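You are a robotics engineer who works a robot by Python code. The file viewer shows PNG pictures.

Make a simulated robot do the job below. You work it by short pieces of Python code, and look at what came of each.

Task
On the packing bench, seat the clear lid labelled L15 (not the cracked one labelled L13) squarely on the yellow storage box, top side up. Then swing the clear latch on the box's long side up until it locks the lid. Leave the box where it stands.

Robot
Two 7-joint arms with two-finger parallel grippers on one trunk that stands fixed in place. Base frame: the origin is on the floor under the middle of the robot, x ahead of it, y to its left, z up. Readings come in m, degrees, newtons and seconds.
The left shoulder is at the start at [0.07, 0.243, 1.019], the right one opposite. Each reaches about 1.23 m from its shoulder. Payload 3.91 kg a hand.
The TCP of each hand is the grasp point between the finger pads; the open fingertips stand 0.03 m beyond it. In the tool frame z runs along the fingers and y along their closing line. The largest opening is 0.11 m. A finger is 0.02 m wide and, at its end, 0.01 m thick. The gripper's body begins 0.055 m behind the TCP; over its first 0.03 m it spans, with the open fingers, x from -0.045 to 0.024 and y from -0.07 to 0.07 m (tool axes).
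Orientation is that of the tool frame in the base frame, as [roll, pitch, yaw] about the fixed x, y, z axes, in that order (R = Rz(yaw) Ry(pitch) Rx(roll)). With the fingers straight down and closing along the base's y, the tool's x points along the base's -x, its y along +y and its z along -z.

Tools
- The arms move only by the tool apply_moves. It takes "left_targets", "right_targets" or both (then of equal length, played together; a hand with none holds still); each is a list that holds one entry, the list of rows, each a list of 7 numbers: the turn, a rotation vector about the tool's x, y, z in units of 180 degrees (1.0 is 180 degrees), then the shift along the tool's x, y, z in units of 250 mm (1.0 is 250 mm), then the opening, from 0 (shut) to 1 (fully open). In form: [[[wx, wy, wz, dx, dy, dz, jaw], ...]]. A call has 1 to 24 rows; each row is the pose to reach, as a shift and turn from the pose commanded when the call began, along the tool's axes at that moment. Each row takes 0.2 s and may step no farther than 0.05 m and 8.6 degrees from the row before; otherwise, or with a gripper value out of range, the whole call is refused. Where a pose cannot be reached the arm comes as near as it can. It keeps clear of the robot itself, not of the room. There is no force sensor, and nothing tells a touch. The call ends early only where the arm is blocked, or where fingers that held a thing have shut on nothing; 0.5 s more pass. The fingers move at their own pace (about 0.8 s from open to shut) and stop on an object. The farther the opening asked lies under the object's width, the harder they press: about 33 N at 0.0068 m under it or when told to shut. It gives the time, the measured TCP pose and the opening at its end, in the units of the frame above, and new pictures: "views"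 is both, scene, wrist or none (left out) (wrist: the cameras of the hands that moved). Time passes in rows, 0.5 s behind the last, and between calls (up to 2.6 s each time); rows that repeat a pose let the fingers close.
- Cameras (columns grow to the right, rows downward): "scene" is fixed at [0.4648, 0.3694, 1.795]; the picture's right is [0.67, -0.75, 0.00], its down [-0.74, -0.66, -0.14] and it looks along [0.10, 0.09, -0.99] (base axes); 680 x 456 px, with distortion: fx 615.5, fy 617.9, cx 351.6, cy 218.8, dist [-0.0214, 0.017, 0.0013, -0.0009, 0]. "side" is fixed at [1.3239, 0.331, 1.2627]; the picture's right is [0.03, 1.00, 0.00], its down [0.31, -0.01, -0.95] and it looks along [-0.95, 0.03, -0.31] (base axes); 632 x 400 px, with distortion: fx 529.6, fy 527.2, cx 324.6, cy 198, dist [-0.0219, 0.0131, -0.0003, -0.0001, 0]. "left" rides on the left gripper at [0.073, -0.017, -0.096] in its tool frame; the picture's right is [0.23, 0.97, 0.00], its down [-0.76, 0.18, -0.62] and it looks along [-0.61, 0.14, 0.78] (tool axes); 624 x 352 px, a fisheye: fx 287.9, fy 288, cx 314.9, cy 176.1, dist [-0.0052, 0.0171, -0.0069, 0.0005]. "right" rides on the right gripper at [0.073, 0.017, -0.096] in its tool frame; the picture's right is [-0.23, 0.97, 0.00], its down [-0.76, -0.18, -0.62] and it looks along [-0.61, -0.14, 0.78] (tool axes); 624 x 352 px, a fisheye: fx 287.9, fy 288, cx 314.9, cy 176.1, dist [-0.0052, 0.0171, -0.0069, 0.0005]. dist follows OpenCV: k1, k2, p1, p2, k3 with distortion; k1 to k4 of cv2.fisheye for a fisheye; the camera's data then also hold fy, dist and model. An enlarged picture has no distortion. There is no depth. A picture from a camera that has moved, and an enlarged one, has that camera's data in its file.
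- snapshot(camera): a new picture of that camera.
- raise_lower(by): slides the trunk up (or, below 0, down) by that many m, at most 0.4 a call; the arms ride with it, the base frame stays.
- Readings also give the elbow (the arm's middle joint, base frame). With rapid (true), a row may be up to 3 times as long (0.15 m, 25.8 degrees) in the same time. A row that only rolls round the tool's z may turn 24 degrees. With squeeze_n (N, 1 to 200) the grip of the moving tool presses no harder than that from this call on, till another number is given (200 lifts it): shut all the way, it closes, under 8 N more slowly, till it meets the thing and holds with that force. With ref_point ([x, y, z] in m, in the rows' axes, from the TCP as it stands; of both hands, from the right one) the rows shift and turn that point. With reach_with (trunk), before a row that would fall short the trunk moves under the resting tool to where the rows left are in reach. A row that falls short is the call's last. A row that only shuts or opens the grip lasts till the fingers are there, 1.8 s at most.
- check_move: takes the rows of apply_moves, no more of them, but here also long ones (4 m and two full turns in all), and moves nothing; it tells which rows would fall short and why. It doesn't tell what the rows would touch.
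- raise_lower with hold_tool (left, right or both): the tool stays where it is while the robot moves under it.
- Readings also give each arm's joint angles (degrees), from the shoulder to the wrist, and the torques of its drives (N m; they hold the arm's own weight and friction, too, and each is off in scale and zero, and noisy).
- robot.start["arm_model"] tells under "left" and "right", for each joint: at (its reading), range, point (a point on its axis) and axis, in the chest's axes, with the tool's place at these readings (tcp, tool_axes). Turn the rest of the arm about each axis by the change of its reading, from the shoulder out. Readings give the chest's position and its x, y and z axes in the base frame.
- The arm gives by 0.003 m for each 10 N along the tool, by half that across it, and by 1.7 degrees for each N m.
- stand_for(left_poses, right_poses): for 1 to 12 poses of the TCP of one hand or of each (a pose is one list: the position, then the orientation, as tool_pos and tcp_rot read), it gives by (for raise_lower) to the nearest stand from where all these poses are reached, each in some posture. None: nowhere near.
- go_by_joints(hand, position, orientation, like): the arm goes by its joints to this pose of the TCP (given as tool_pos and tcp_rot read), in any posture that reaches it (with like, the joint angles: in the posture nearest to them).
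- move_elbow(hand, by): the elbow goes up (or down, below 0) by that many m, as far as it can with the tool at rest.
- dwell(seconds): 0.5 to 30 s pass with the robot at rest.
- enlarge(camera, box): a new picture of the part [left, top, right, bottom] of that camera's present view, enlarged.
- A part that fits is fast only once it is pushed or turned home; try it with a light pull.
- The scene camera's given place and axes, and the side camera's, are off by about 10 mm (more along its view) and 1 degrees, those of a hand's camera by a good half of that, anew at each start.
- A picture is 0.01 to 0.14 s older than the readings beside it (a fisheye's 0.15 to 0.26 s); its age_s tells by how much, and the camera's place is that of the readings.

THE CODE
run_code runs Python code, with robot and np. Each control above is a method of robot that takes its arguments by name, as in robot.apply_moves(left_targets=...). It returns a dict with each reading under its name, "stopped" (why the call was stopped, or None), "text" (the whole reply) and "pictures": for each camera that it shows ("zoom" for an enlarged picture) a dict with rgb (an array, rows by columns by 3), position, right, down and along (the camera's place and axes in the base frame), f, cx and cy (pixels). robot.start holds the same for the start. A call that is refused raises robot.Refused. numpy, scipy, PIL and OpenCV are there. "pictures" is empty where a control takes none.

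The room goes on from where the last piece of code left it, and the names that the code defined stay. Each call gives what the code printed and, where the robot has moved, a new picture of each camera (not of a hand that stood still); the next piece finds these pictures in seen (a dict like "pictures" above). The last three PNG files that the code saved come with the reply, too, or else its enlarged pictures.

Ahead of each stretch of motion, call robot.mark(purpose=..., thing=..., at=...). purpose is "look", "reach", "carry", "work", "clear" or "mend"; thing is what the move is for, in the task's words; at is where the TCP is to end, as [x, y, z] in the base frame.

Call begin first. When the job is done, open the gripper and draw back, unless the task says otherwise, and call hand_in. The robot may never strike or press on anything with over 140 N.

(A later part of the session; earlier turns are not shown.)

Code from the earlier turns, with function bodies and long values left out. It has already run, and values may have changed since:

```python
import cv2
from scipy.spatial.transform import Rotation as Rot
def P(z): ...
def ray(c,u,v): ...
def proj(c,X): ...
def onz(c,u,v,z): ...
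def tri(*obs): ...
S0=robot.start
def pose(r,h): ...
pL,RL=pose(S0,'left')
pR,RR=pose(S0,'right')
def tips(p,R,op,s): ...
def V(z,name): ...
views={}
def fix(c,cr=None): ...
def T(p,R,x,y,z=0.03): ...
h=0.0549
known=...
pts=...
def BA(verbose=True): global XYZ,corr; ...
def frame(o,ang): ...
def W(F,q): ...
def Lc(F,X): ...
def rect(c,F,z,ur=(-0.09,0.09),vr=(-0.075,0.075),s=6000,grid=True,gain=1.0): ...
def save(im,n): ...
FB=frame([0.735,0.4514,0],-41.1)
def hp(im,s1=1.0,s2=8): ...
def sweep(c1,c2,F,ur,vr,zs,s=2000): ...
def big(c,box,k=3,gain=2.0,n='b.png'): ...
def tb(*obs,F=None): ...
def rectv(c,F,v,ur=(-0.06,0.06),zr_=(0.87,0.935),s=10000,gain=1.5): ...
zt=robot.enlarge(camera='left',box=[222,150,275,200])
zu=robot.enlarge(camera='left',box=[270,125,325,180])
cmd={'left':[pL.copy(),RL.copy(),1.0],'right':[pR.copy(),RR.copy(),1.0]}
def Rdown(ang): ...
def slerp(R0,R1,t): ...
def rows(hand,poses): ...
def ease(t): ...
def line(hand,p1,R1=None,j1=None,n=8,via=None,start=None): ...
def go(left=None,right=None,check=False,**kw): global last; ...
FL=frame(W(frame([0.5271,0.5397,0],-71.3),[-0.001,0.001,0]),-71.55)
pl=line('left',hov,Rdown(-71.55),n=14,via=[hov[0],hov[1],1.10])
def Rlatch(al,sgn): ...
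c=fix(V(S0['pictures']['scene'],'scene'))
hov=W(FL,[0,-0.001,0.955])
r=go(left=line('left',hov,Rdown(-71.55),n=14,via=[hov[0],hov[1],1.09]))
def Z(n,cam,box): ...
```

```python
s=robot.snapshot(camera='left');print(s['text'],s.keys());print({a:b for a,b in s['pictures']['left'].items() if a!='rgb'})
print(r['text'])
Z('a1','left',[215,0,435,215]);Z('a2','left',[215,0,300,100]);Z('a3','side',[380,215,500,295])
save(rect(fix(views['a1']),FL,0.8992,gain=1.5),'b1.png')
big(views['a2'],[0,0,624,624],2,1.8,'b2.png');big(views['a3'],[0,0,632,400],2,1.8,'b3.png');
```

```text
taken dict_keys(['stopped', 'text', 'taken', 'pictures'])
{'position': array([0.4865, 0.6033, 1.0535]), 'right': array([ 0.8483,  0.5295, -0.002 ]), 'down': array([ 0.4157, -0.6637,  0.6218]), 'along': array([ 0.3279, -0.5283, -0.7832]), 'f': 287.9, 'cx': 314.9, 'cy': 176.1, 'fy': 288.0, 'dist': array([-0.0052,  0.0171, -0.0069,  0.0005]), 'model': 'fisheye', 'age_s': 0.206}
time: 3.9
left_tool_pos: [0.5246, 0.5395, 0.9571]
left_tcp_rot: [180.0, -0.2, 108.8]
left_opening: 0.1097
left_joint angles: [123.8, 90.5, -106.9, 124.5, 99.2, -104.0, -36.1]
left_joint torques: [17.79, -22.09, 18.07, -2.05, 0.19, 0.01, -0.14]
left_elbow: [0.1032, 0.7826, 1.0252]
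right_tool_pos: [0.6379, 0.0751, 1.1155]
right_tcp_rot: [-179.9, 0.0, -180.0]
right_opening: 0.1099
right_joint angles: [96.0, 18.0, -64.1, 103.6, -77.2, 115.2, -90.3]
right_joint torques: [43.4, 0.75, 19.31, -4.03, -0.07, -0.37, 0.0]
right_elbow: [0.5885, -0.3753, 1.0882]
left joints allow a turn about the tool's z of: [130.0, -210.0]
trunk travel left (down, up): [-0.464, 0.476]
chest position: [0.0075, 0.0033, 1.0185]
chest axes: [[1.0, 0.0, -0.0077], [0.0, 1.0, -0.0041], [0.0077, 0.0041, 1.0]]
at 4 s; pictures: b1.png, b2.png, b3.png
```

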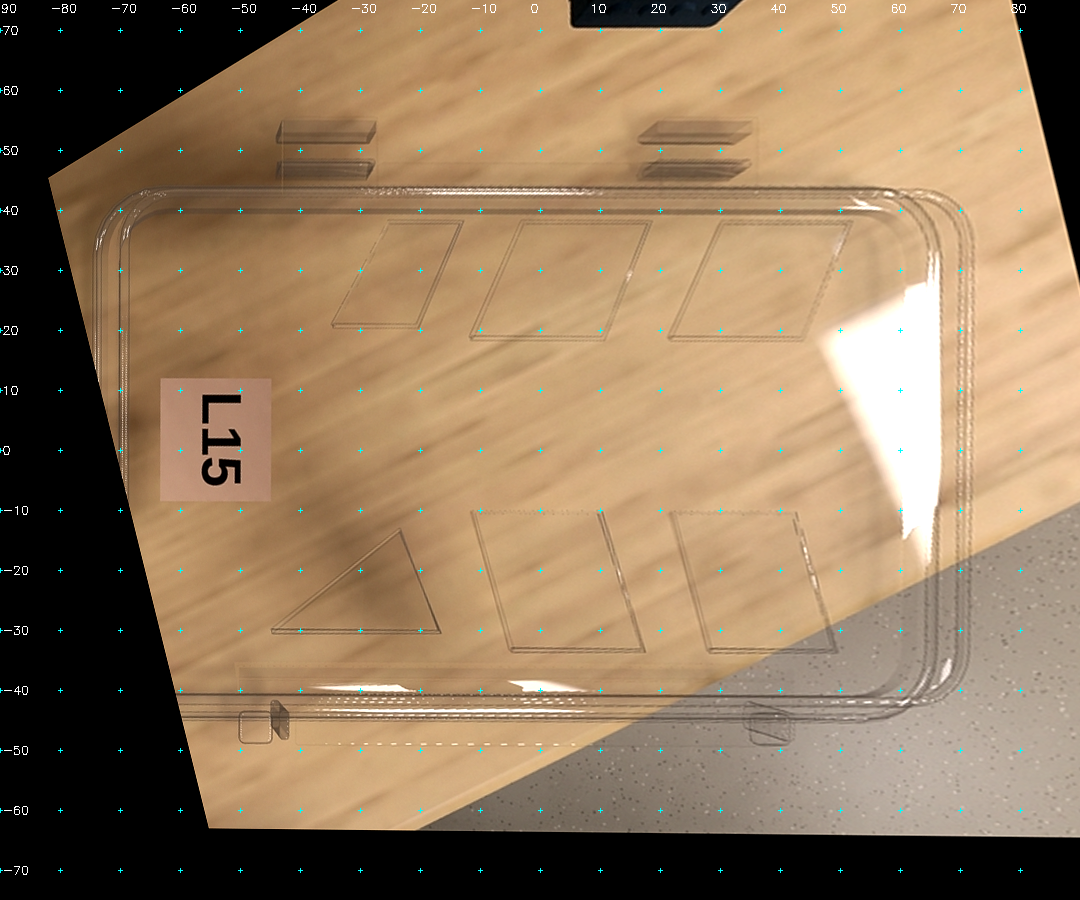

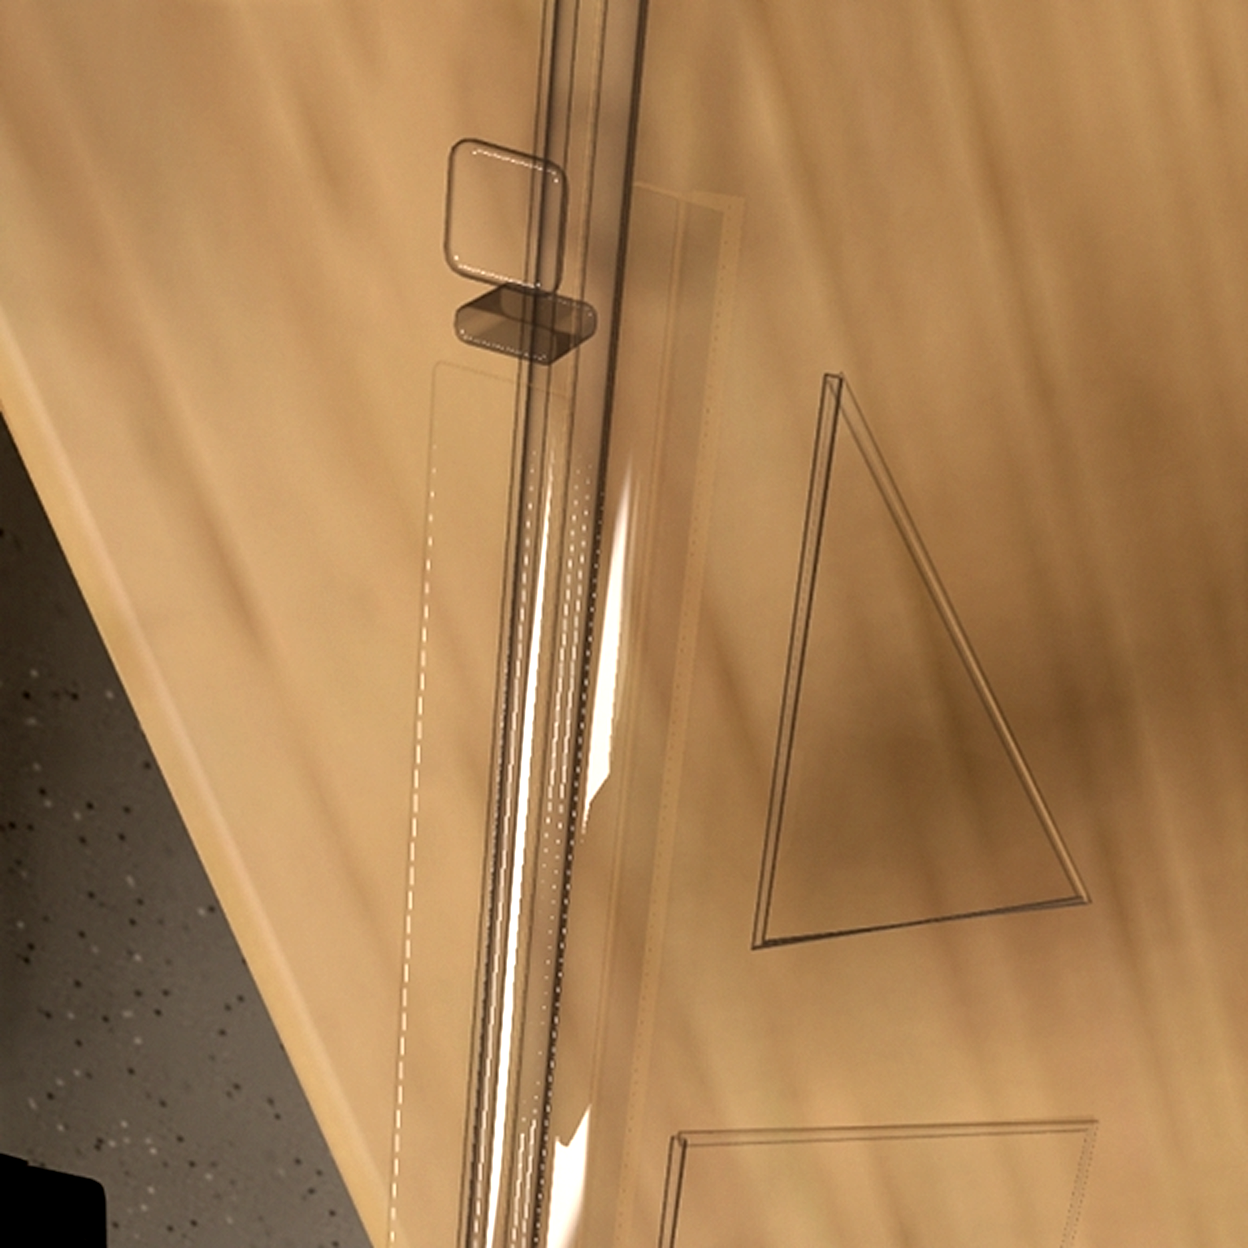

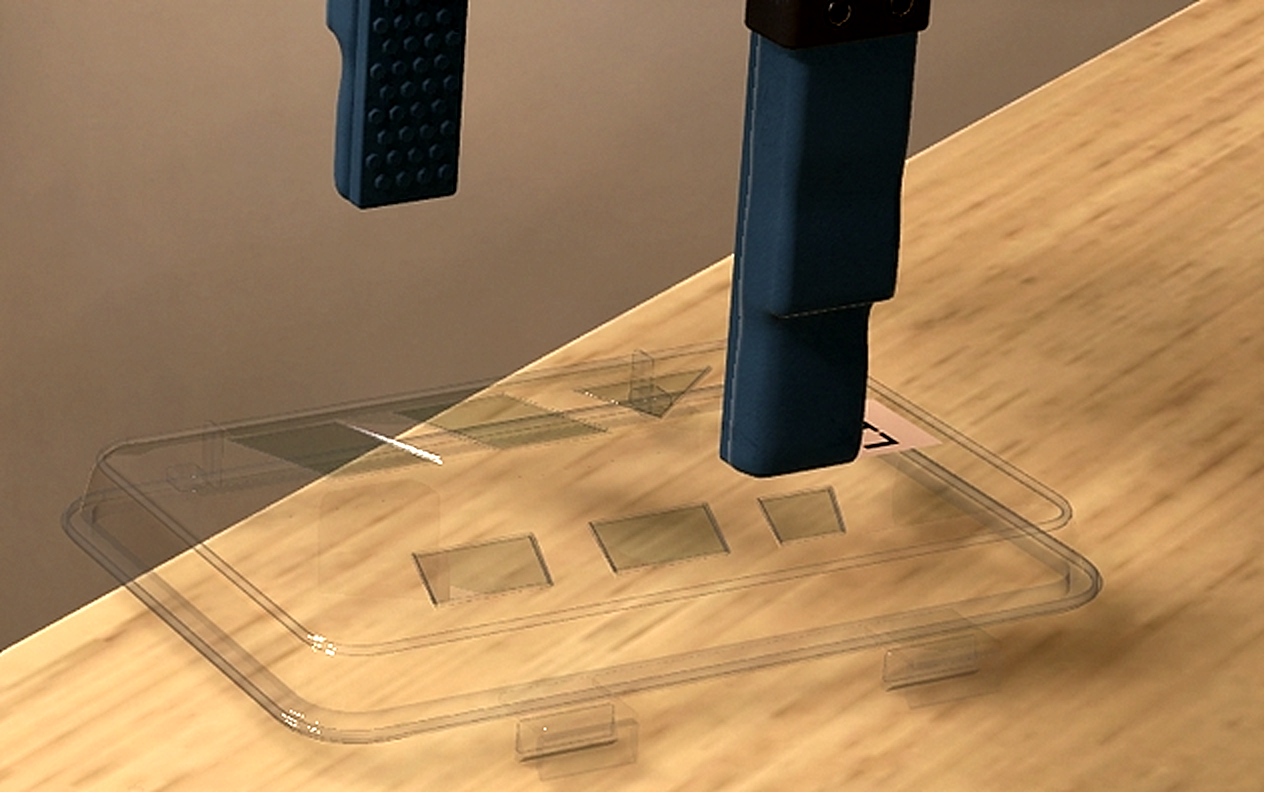

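```python
Z('a4','left',[345,30,445,190]);Z('a5','left',[290,0,400,60])
FL0=frame([0.5271,0.5397,0],-71.3)
def un(v,F,z,x,y,ur0=-0.09,vr1=0.075,s=6000):
    return (v,)+tuple(proj(fix(views[v]),W(F,[ur0+x/s,vr1-y/s,z]))[0])
a=lambda x,y:un('a1',FL,0.8992,x,y); b=lambda x,y:un('z1',FL0,0.8992,x,y); c_=lambda x,y:un('z4',FL0,0.8992,x,y)
pts['A15'].append(a(160,378)+(1,));pts['B15'].append(a(271,378)+(1,));pts['C15'].append(a(271,500)+(1,));pts['D15'].append(a(160,500)+(1,))
pts['e1']=[a(853,221),b(829,222),c_(823,238)]
pts['e2']=[a(668,340),b(654,340),c_(651,349)]
pts['e3']=[a(837,652),b(821,653)]
pts['e4']=[a(271,632),b(256,632),c_(257,632)]
pts['e5']=[a(331,327),b(317,327),c_(315,335)]
pts['e6']=[a(668,511),b(651,510),c_(646,520)]
p1_,R1_=pose(r,'left')
known+= [('a3',T(p1_,R1_,-.01,-h),181,104,3),('a3',T(p1_,R1_,.01,-h),228.5,97.5,3)]
BA()
print({n:(Lc(FL,XYZ[n])*1000).round(1).tolist() for n in XYZ if n[0]=='e' or n.endswith('15')})
print(Lc(FL,fix(views['a1'])['position']))
save(rect(fix(views['a1']),FL,0.885,gain=1.8),'b1.png')
save(rect(fix(views['z1']),FL,0.885,gain=2.5),'b2.png')
save(rectv(fix(views['z4']),FL,0.0485,ur=(-0.085,0.085),zr_=(0.87,0.915),s=8000,gain=2.5),'b3.png')
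```

```text
scene [-1.1716 15.1337  7.7838] [-0.5315  0.6551  0.1103]
side [-0.9523 -6.7711  6.6988] [0.5234 0.2223 0.275 ]
left [3.0071 1.1176 4.8097] [ 0.0879  0.4834 -0.1866]
right [-0.22    4.66   -3.7924] [-0.5347  0.2252  0.4578]
res ze known [4.4 0.8]
res ze known [4.2 1.6]
res zf known [-3.3  4.5]
res zg known [-1.7 -2.2]
res zg known [2.6 2.4]
res zh known [-0.3 -4. ]
res zh known [-0.5  4.4]
res za known [ 4.1 -0.5]
res za known [-2.8 -1.3]
res zb known [-2.9  1.3]
res zc known [-4.7 -0.7]
res zc known [-9.7  0.9]
res zd known [1.3 2.4]
res zd known [1.5 8.6]
res z7 p1 [0.9 4.3]
res zk C13 [-2.5  0.8]
res z8 C13 [-3.1  1.4]
h1 [0.7366 0.5218 0.9088] [0.6 0.6 0.7]
h2 [0.7541 0.5067 0.9086] [0.6 0.7 0.7]
h3 [0.7879 0.4771 0.9089] [0.6 0.7 0.8]
h4 [0.8052 0.4622 0.9092] [0.6 0.7 0.8]
p1 [0.6746 0.4328 0.9063] [0.4 0.5 0.5]
p2 [0.6906 0.4191 0.9062] [0.4 0.5 0.5]
p3 [0.7103 0.402  0.9063] [0.4 0.5 0.5]
p4 [0.7259 0.3881 0.9067] [0.5 0.6 0.5]
A15 [0.5187 0.6048 0.8997] [0.3 0.2 0.7]
B15 [0.5246 0.5874 0.8996] [0.3 0.3 0.6]
C15 [0.5053 0.5809 0.8998] [0.3 0.3 0.7]
D15 [0.4994 0.5983 0.8996] [0.3 0.2 0.7]
A13 [0.764  0.7107 0.9004] [0.6 0.6 0.7]
B13 [0.7765 0.6974 0.8996] [0.6 0.7 0.7]
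C13 [0.7608 0.6841 0.899 ] [0.6 0.6 0.7]
D13 [0.7487 0.6975 0.8999] [0.5 0.6 0.7]
c1 [0.802  0.6685 0.8996] [0.6 0.7 0.7]
c2 [0.8191 0.6519 0.8992] [0.6 0.7 0.7]
c3 [0.8171 0.6345 0.8993] [0.6 0.7 0.7]
c4 [0.8229 0.6139 0.8995] [0.5 0.7 0.7]
c5 [0.8001 0.6432 0.8995] [0.5 0.7 0.7]
c6 [0.8403 0.6201 0.8997] [0.6 0.7 0.8]
s1 [0.8656 0.2712 0.901 ] [1.  1.  1.3]
s2 [0.9078 0.2291 0.9014] [1.2 1.1 1.4]
s3 [0.891  0.2121 0.901 ] [1.1 1.1 1.4]
s4 [0.849  0.2544 0.9007] [1.  1.  1.3]
m1 [0.5864 0.6692 0.9572] [0.5 0.4 1.9]
m2 [0.5864 0.6687 0.8964] [0.6 0.5 2.1]
e1 [0.5791 0.5052 0.9013] [0.4 0.4 0.5]
e2 [0.5513 0.5269 0.9003] [0.4 0.4 0.6]
e3 [0.5112 0.4838 0.9001] [0.4 0.5 0.9]
e4 [0.4844 0.5739 0.8998] [0.3 0.3 0.7]
e5 [0.5354 0.5806 0.9003] [0.4 0.3 0.6]
e6 [0.5244 0.5182 0.9006] [0.4 0.4 0.6]
{'A15': [-63.4, 11.6, 899.7], 'B15': [-45.1, 11.7, 899.6], 'C15': [-45.0, -8.6, 899.8], 'D15': [-63.4, -8.7, 899.6], 'e1': [50.2, 37.5, 901.3], 'e2': [20.8, 17.9, 900.3], 'e3': [49.0, -33.8, 900.1], 'e4': [-44.9, -30.6, 899.8], 'e5': [-35.1, 19.8, 900.3], 'e6': [20.6, -10.4, 900.6]}
[-0.0691 -0.0156  1.0504]
at 4 s; pictures: b1.png, b2.png, b3.png
```

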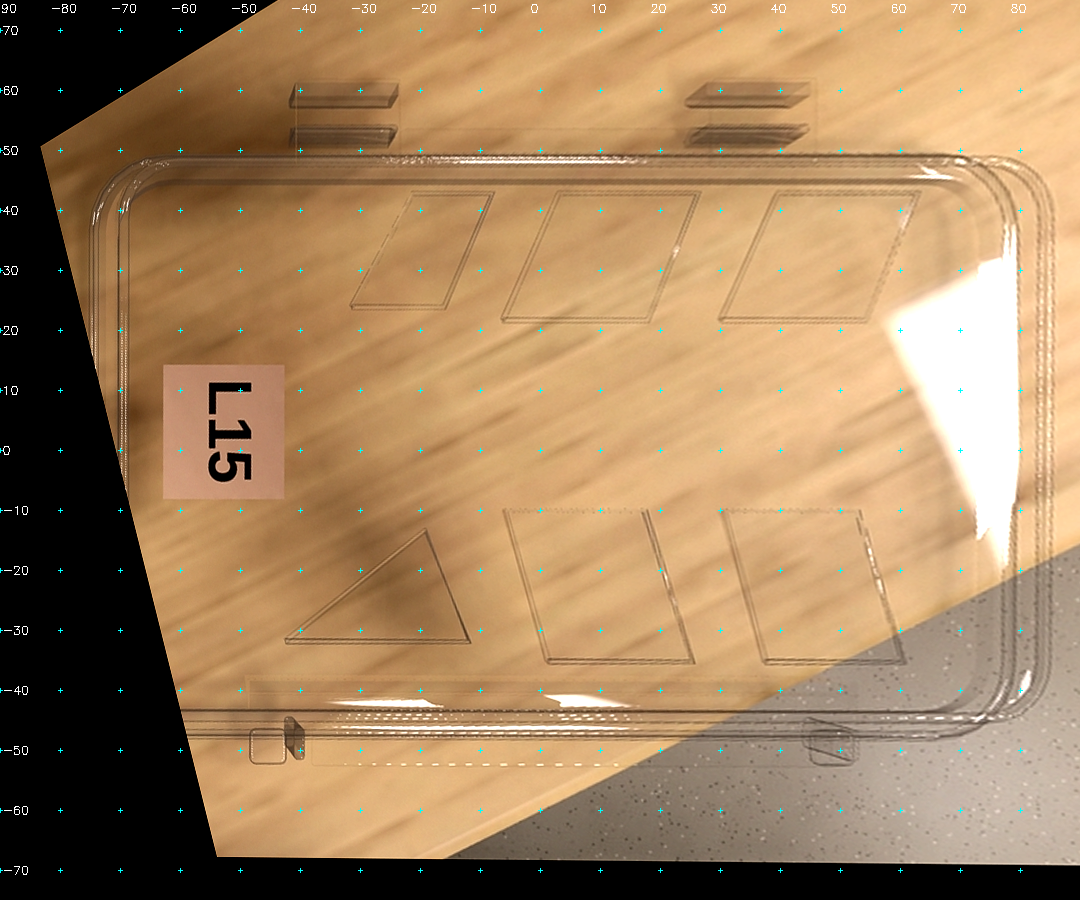

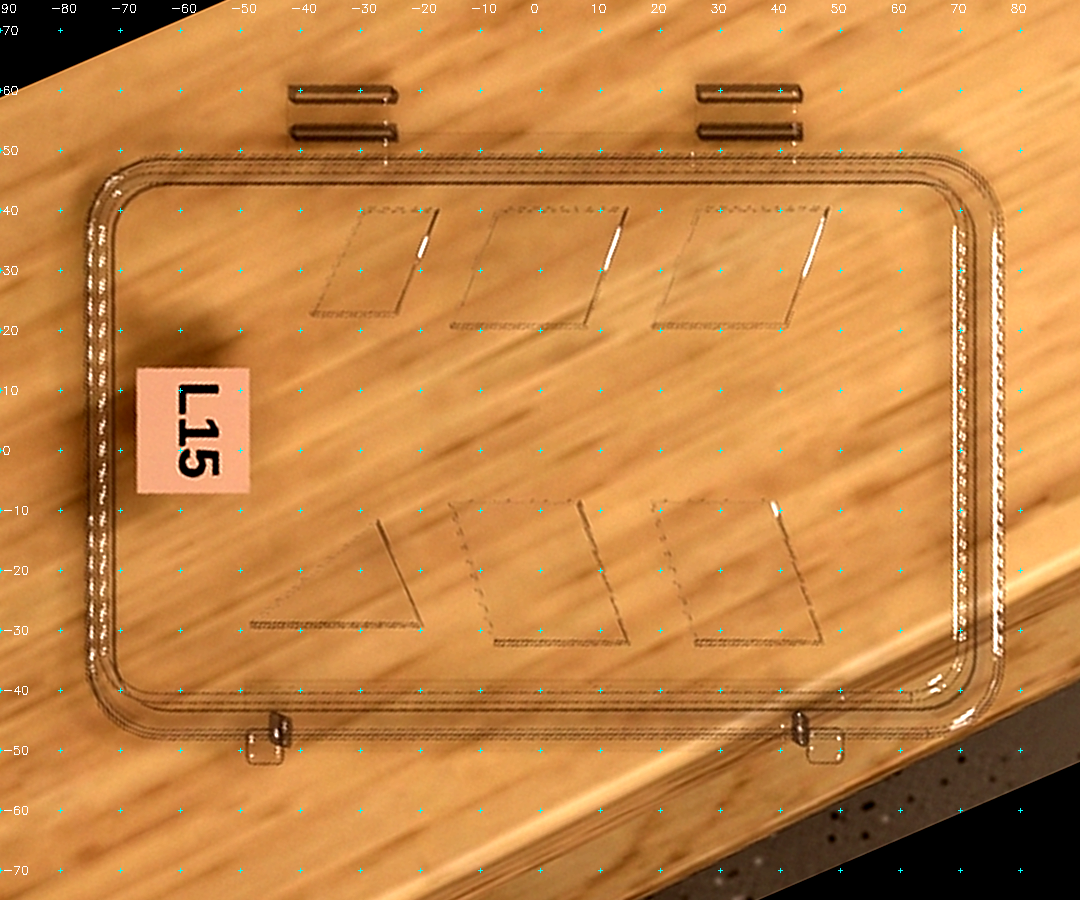

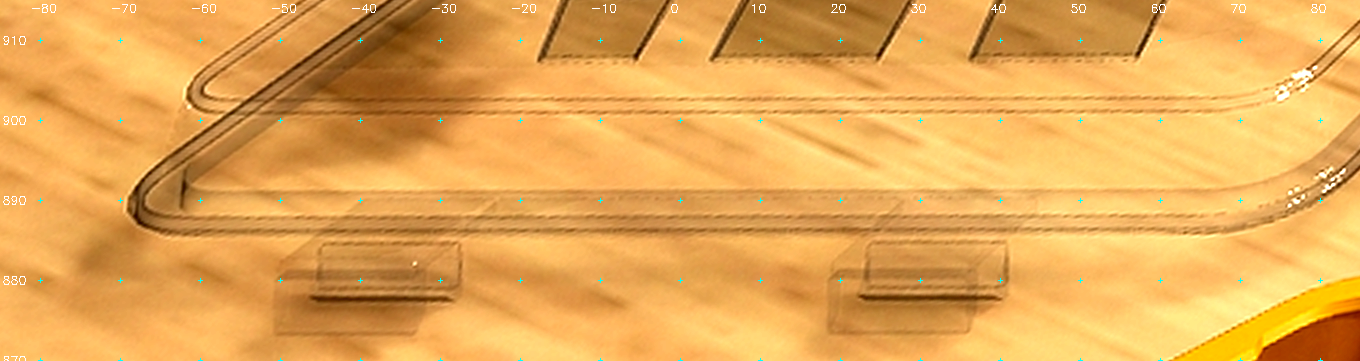

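```python
Z('a6','left',[365,70,425,165]);Z('a7','left',[215,50,275,120])
i1=rect(fix(views['a6']),FL,0.887,(-0.05,0.05),(0.036,0.066),12000,gain=3)
i2=rect(fix(views['z1']),FL,0.887,(-0.05,0.05),(0.036,0.066),12000,gain=3)
i3=rect(fix(views['zi']),FL,0.887,(-0.05,0.05),(0.036,0.066),12000,gain=2.5)
save(np.vstack([i1,i2,i3]),'b1.png')
i1=rect(fix(views['a2']),FL,0.887,(-0.06,0.04),(-0.06,-0.03),12000,gain=2.5)
i2=rect(fix(views['z1']),FL,0.887,(-0.06,0.04),(-0.06,-0.03),12000,gain=3)
save(np.vstack([i1,i2]),'b2.png')
print(Lc(FL,p1_))
```

```text
[ 0.0004 -0.0034  0.9571]
at 4 s; pictures: b1.png, b2.png
```

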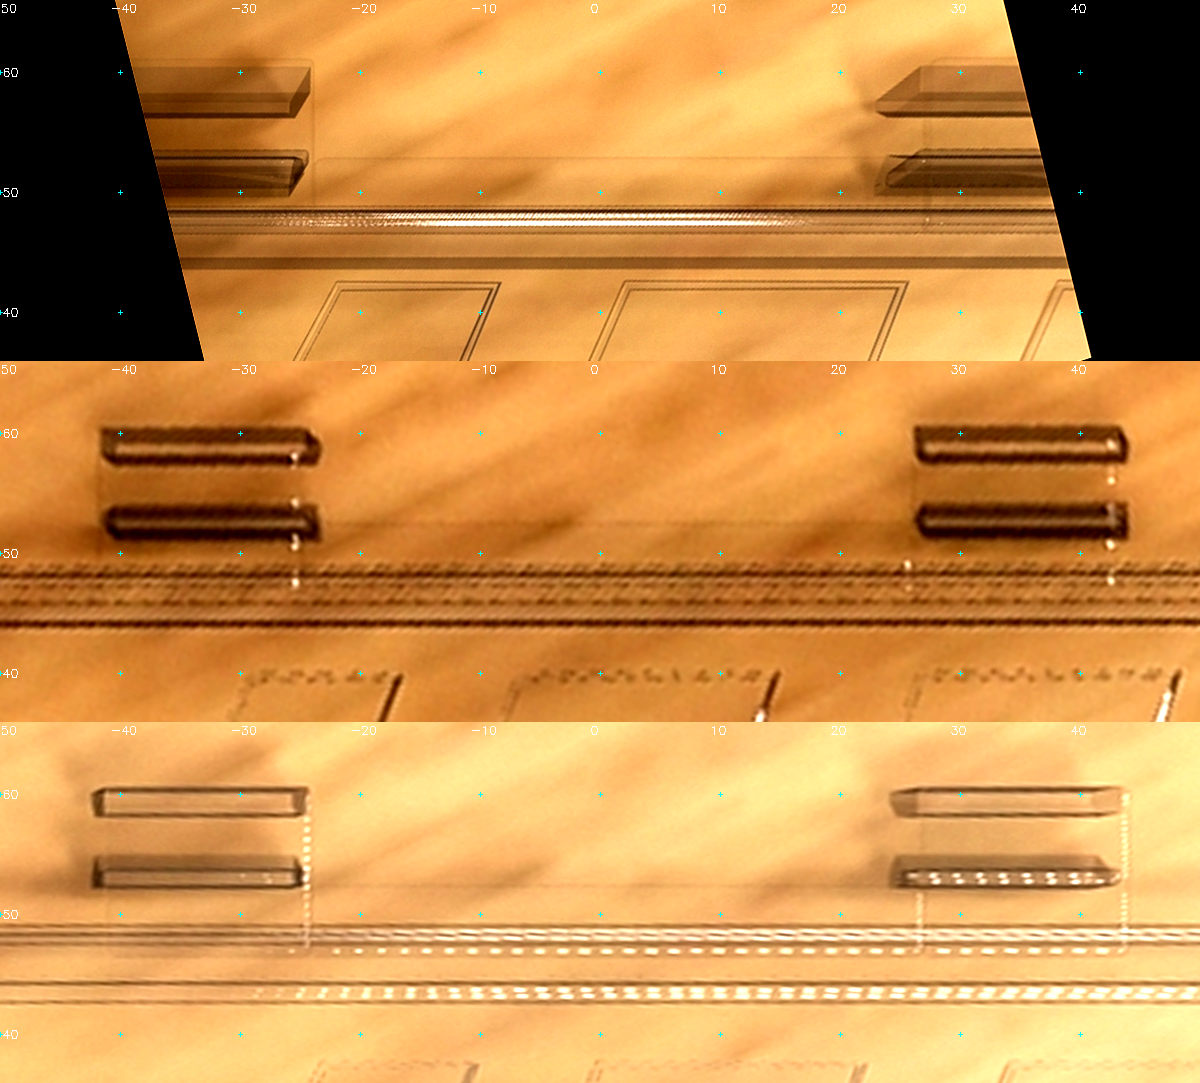

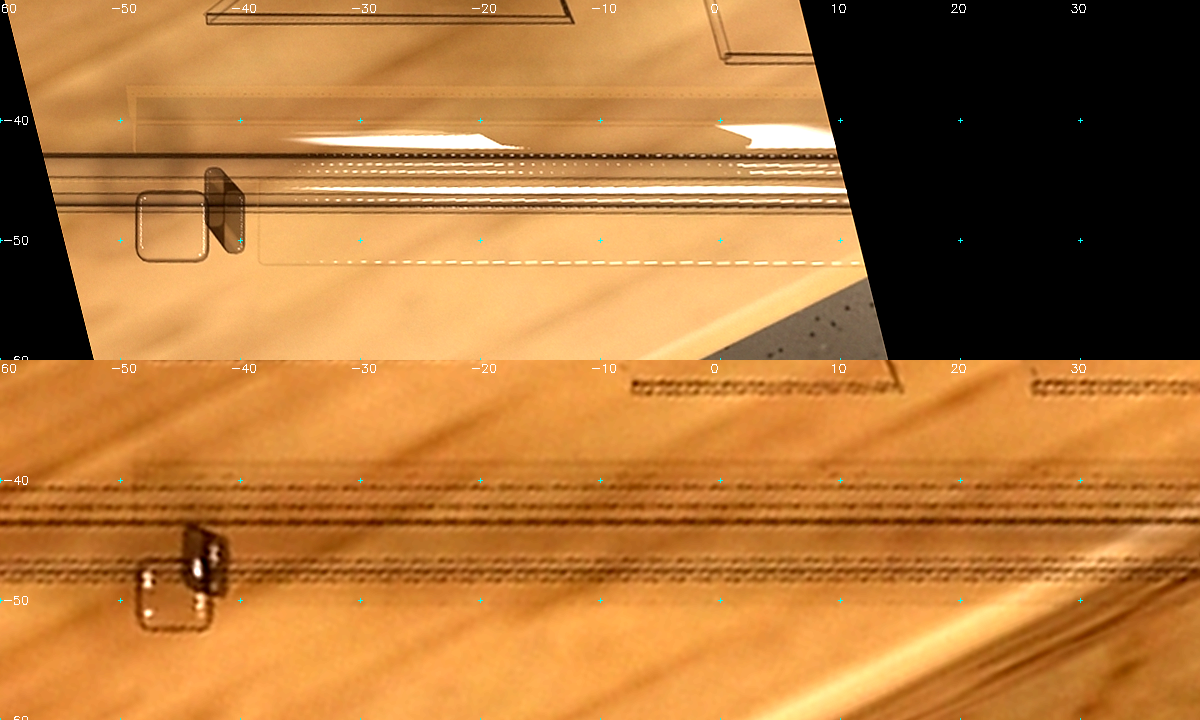

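```python
def sync(hand,r=None):
    p,R=pose(r or last,hand);cmd[hand][0]=p.copy();cmd[hand][1]=R.copy()
sync('left')
tg=W(FL,[0.001,0.0006,0.926])
r=go(left=line('left',tg,Rdown(-71.55),n=5,via=[tg[0],tg[1],0.945]))
print(Lc(FL,pose(r,'left')[0]))
Z('a8','left',[170,0,450,230])
save(rect(fix(views['a8']),FL,0.888,gain=1.5),'b1.png')
```

```text
left pos [0.5281 0.5401 0.927 ] err mm [-0.5 -0.1  1. ] rot err [ 0.03  0.22 -0.15] open 0.1097 
 q [121.1, 91.0, -107.8, 124.9, 97.0, -101.1, -37.1] tau [17.38, -20.02, 18.21, -1.07, 0.04, 0.13, -0.11]
stopped None t 5.2
[0.0009 0.0001 0.927 ]
at 5 s; pictures: scene, left, side, b1.png
```

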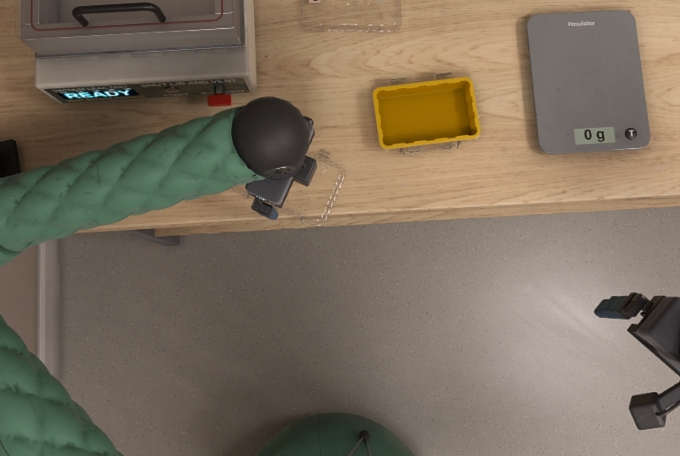

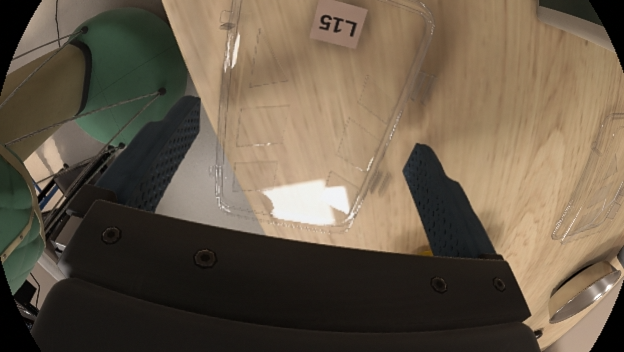

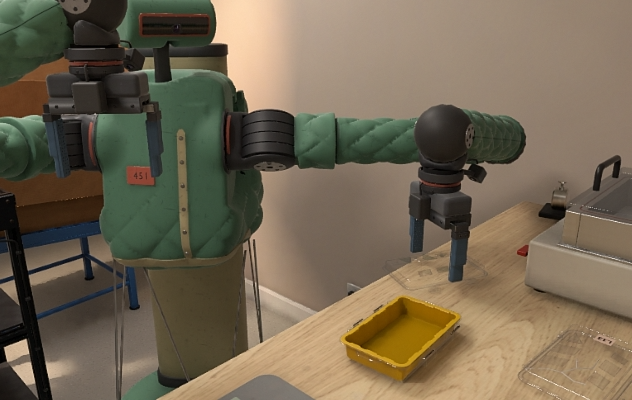

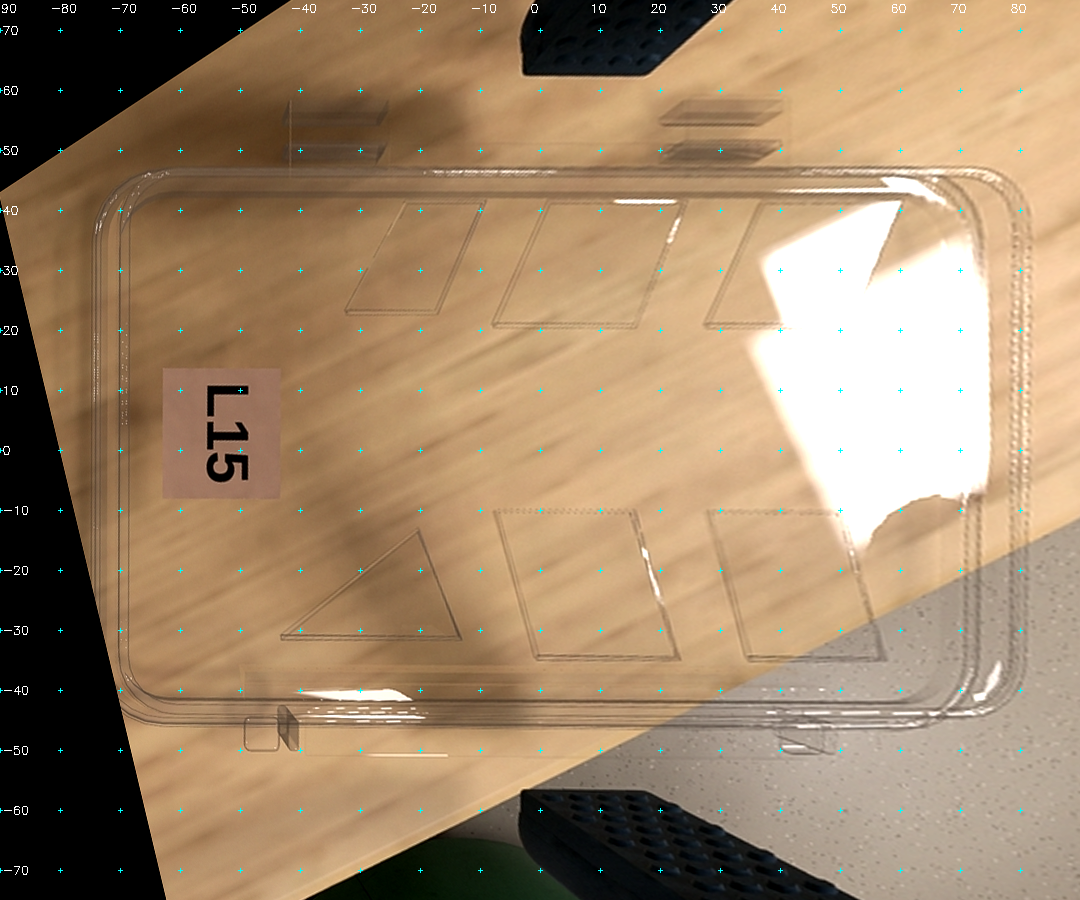

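```python
Z('a9','side',[380,215,500,295]);Z('a10','left',[170,0,450,230])
p2_,R2_=pose(r,'left')
print(views['a8']['position'],views['a10']['position'])
print(proj(fix(views['a9']),[T(p2_,R2_,-.01,-h),T(p2_,R2_,.01,-h)])*2, proj(fix(views['a3']),[T(p1_,R1_,-.01,-h),T(p1_,R1_,.01,-h)])*2)
big(views['a9'],[0,0,632,400],2,1.8,'b3.png')
save(rect(fix(views['a10']),FL,0.8997,gain=1.5),'b1.png');save(rect(fix(views['a1']),FL,0.8997,gain=1.5),'b2.png')
```

```text
[0.4904 0.6042 1.0234] [0.4904 0.6042 1.0234]
[[359.9466 372.6438]
 [459.2224 356.2172]] [[359.0786 208.2451]
 [458.5188 192.3755]]
at 5 s; pictures: b3.png, b1.png, b2.png
```

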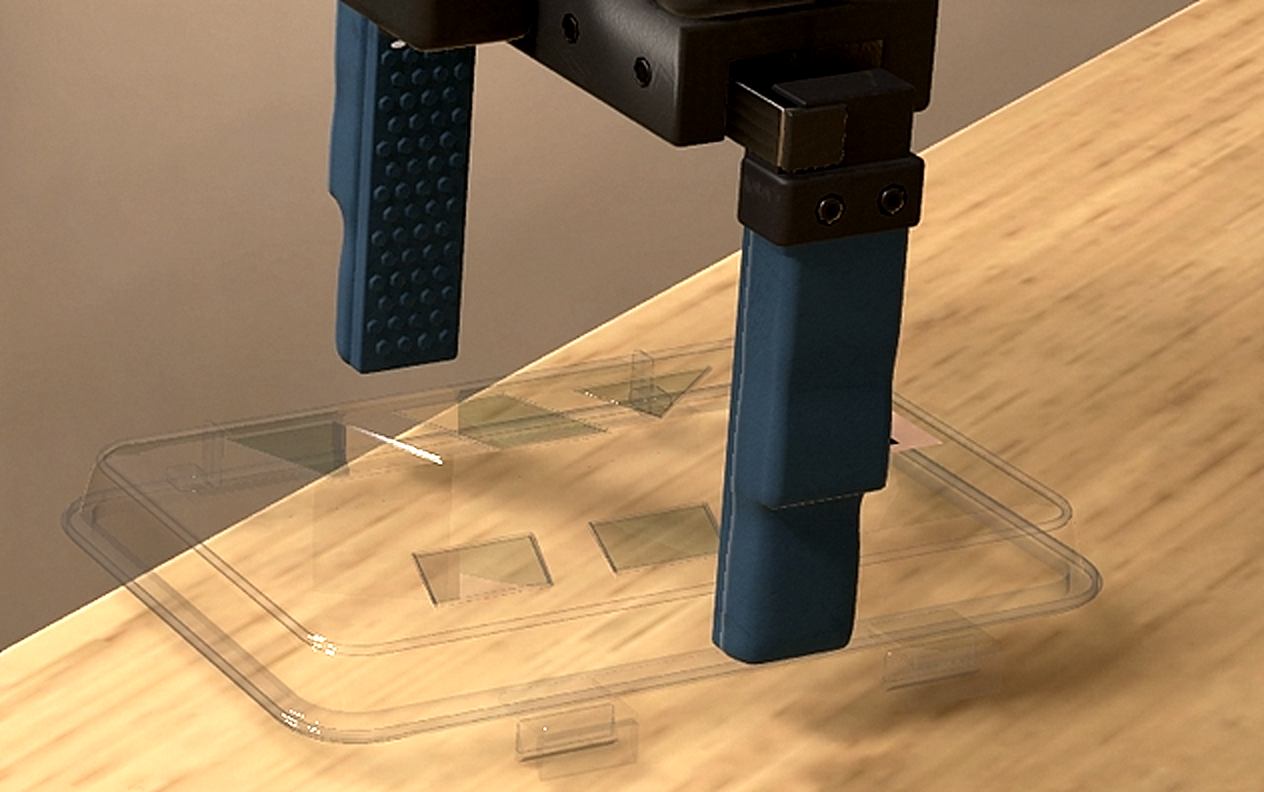

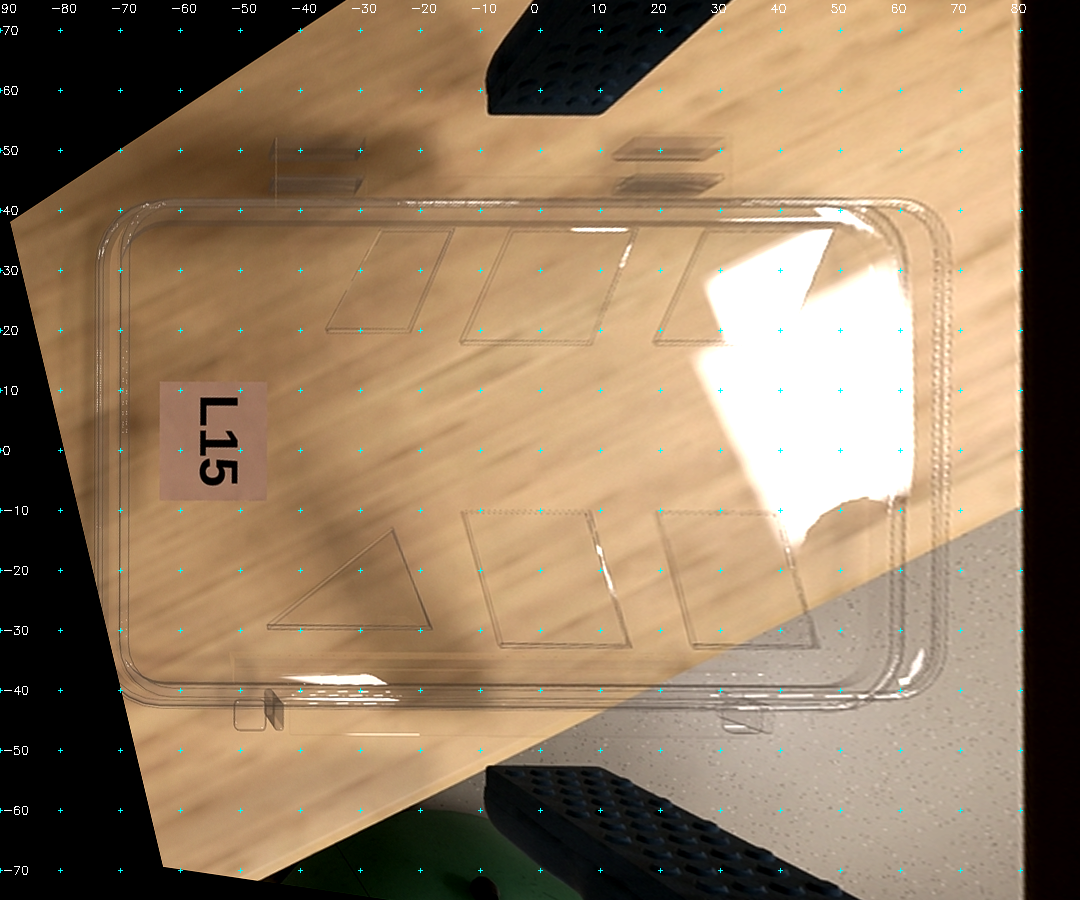

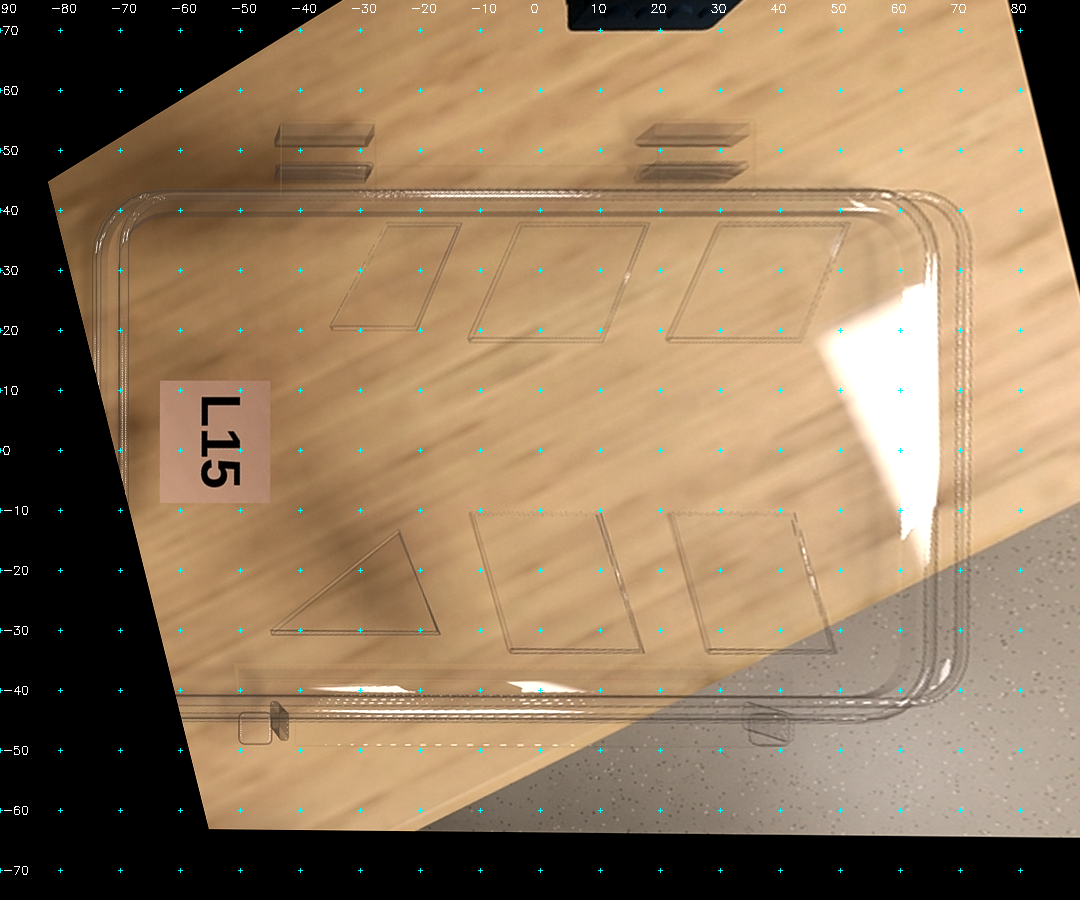

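```python
raw=V(robot.snapshot(camera='left')['pictures']['left'],'left')
def warp(src,dst):
    H,Wd=dst['rgb'].shape[:2];U,Vv=np.meshgrid(np.arange(Wd),np.arange(H))
    d=((U.ravel()-dst['cx'])/dst['f'])[:,None]*dst['right']+((Vv.ravel()-dst['cy'])/dst['f'])[:,None]*dst['down']+dst['along']
    p=proj(src,src['position']+d).reshape(H,Wd,2).astype(np.float32)
    return cv2.remap(np.ascontiguousarray(src['rgb']),p[...,0],p[...,1],cv2.INTER_CUBIC)
c=views['a10'];print({a:b for a,b in c.items() if a!='rgb'})
w_=warp(raw,c);im=c['rgb'].copy()
for q in proj(fix(c),[T(p2_,R2_,x,y) for x in(.01,-.01) for y in (h,-h)]+[XYZ[n] for n in XYZ if n[0]=='e' or n.endswith('15')]):
    for i_ in (im,w_): cv2.drawMarker(i_,tuple(int(round(t)) for t in q),(255,0,0),0,7,1)
save(np.hstack([im,w_]),'b1.png')
```

```text
{'position': array([0.4904, 0.6042, 1.0234]), 'right': array([ 0.854 ,  0.5202, -0.0039]), 'down': array([ 0.4092, -0.667 ,  0.6226]), 'along': array([ 0.3212, -0.5334, -0.7826]), 'f': 506.6, 'cx': 325.1, 'cy': 456.9, 'age_s': 0.191, 'name': 'left'}
at 5 s; pictures: b1.png
```

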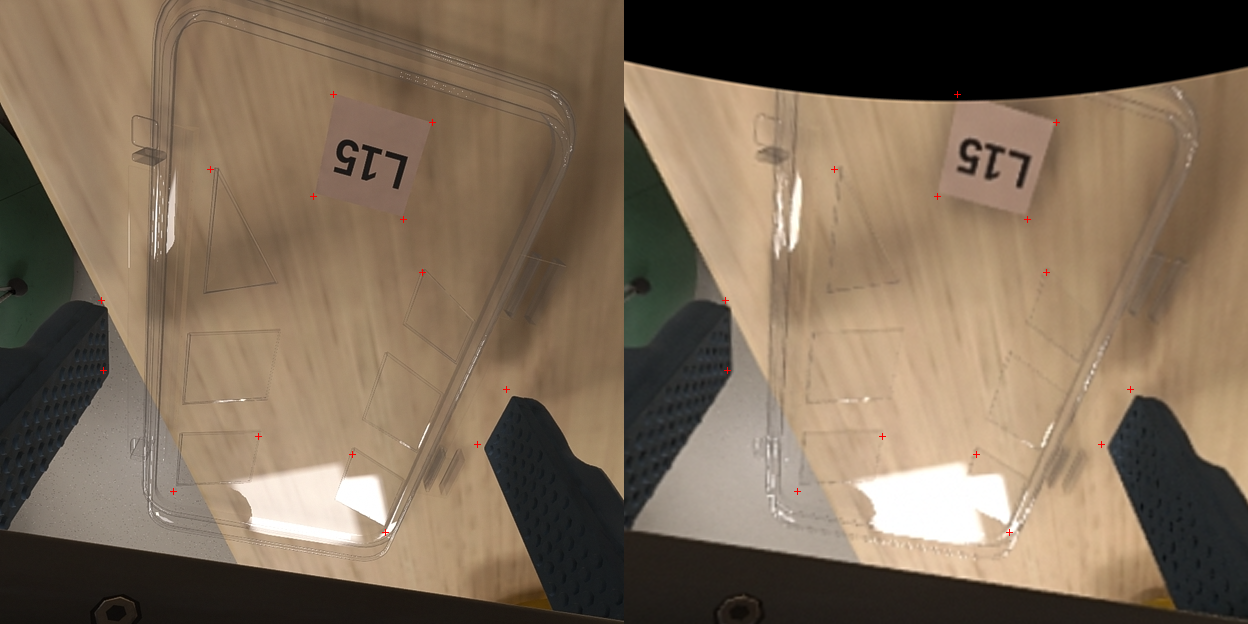

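```python
for v,p,R in [('ze',pL,RL),('a1',p1_,R1_),('a10',p2_,R2_),('zg',pR,RR)]:
    c=views[v];Rc=np.stack([c['right'],c['down'],c['along']],1)
    print(v,R.T@(c['position']-p)*1000,np.degrees(Rot.from_matrix(R.T@Rc).as_rotvec()))
print(r['left_opening'])
Z('a11','left',[130,80,230,180]);Z('a12','left',[380,130,480,230])
for n in ['ze','a11','zf','a12']: print(n,views[n]['f'],views[n]['cx'],views[n]['cy'])
save(np.vstack([np.hstack([views['ze']['rgb'],views['a11']['rgb']]),np.hstack([views['zf']['rgb'],views['a12']['rgb']])]),'b1.png')
```

```text
ze [ 73.1    -18.7663 -95.2674] [-32.4785 -25.6161  73.691 ]
a1 [ 73.0106 -15.5068 -96.1457] [-32.4842 -25.9713  73.6596]
a10 [ 72.8638 -16.0024 -96.2177] [-32.5393 -25.9343  73.8129]
zg [ 73.7332  16.3331 -95.6575] [-27.2173 -34.388   98.8533]
0.1097
ze 1302.9 1019.7 566.8
a11 1302.9 1019.7 566.8
zf 1468.7 -338.1 288.9
a12 1468.7 -338.1 288.9
at 5 s; pictures: b1.png
```

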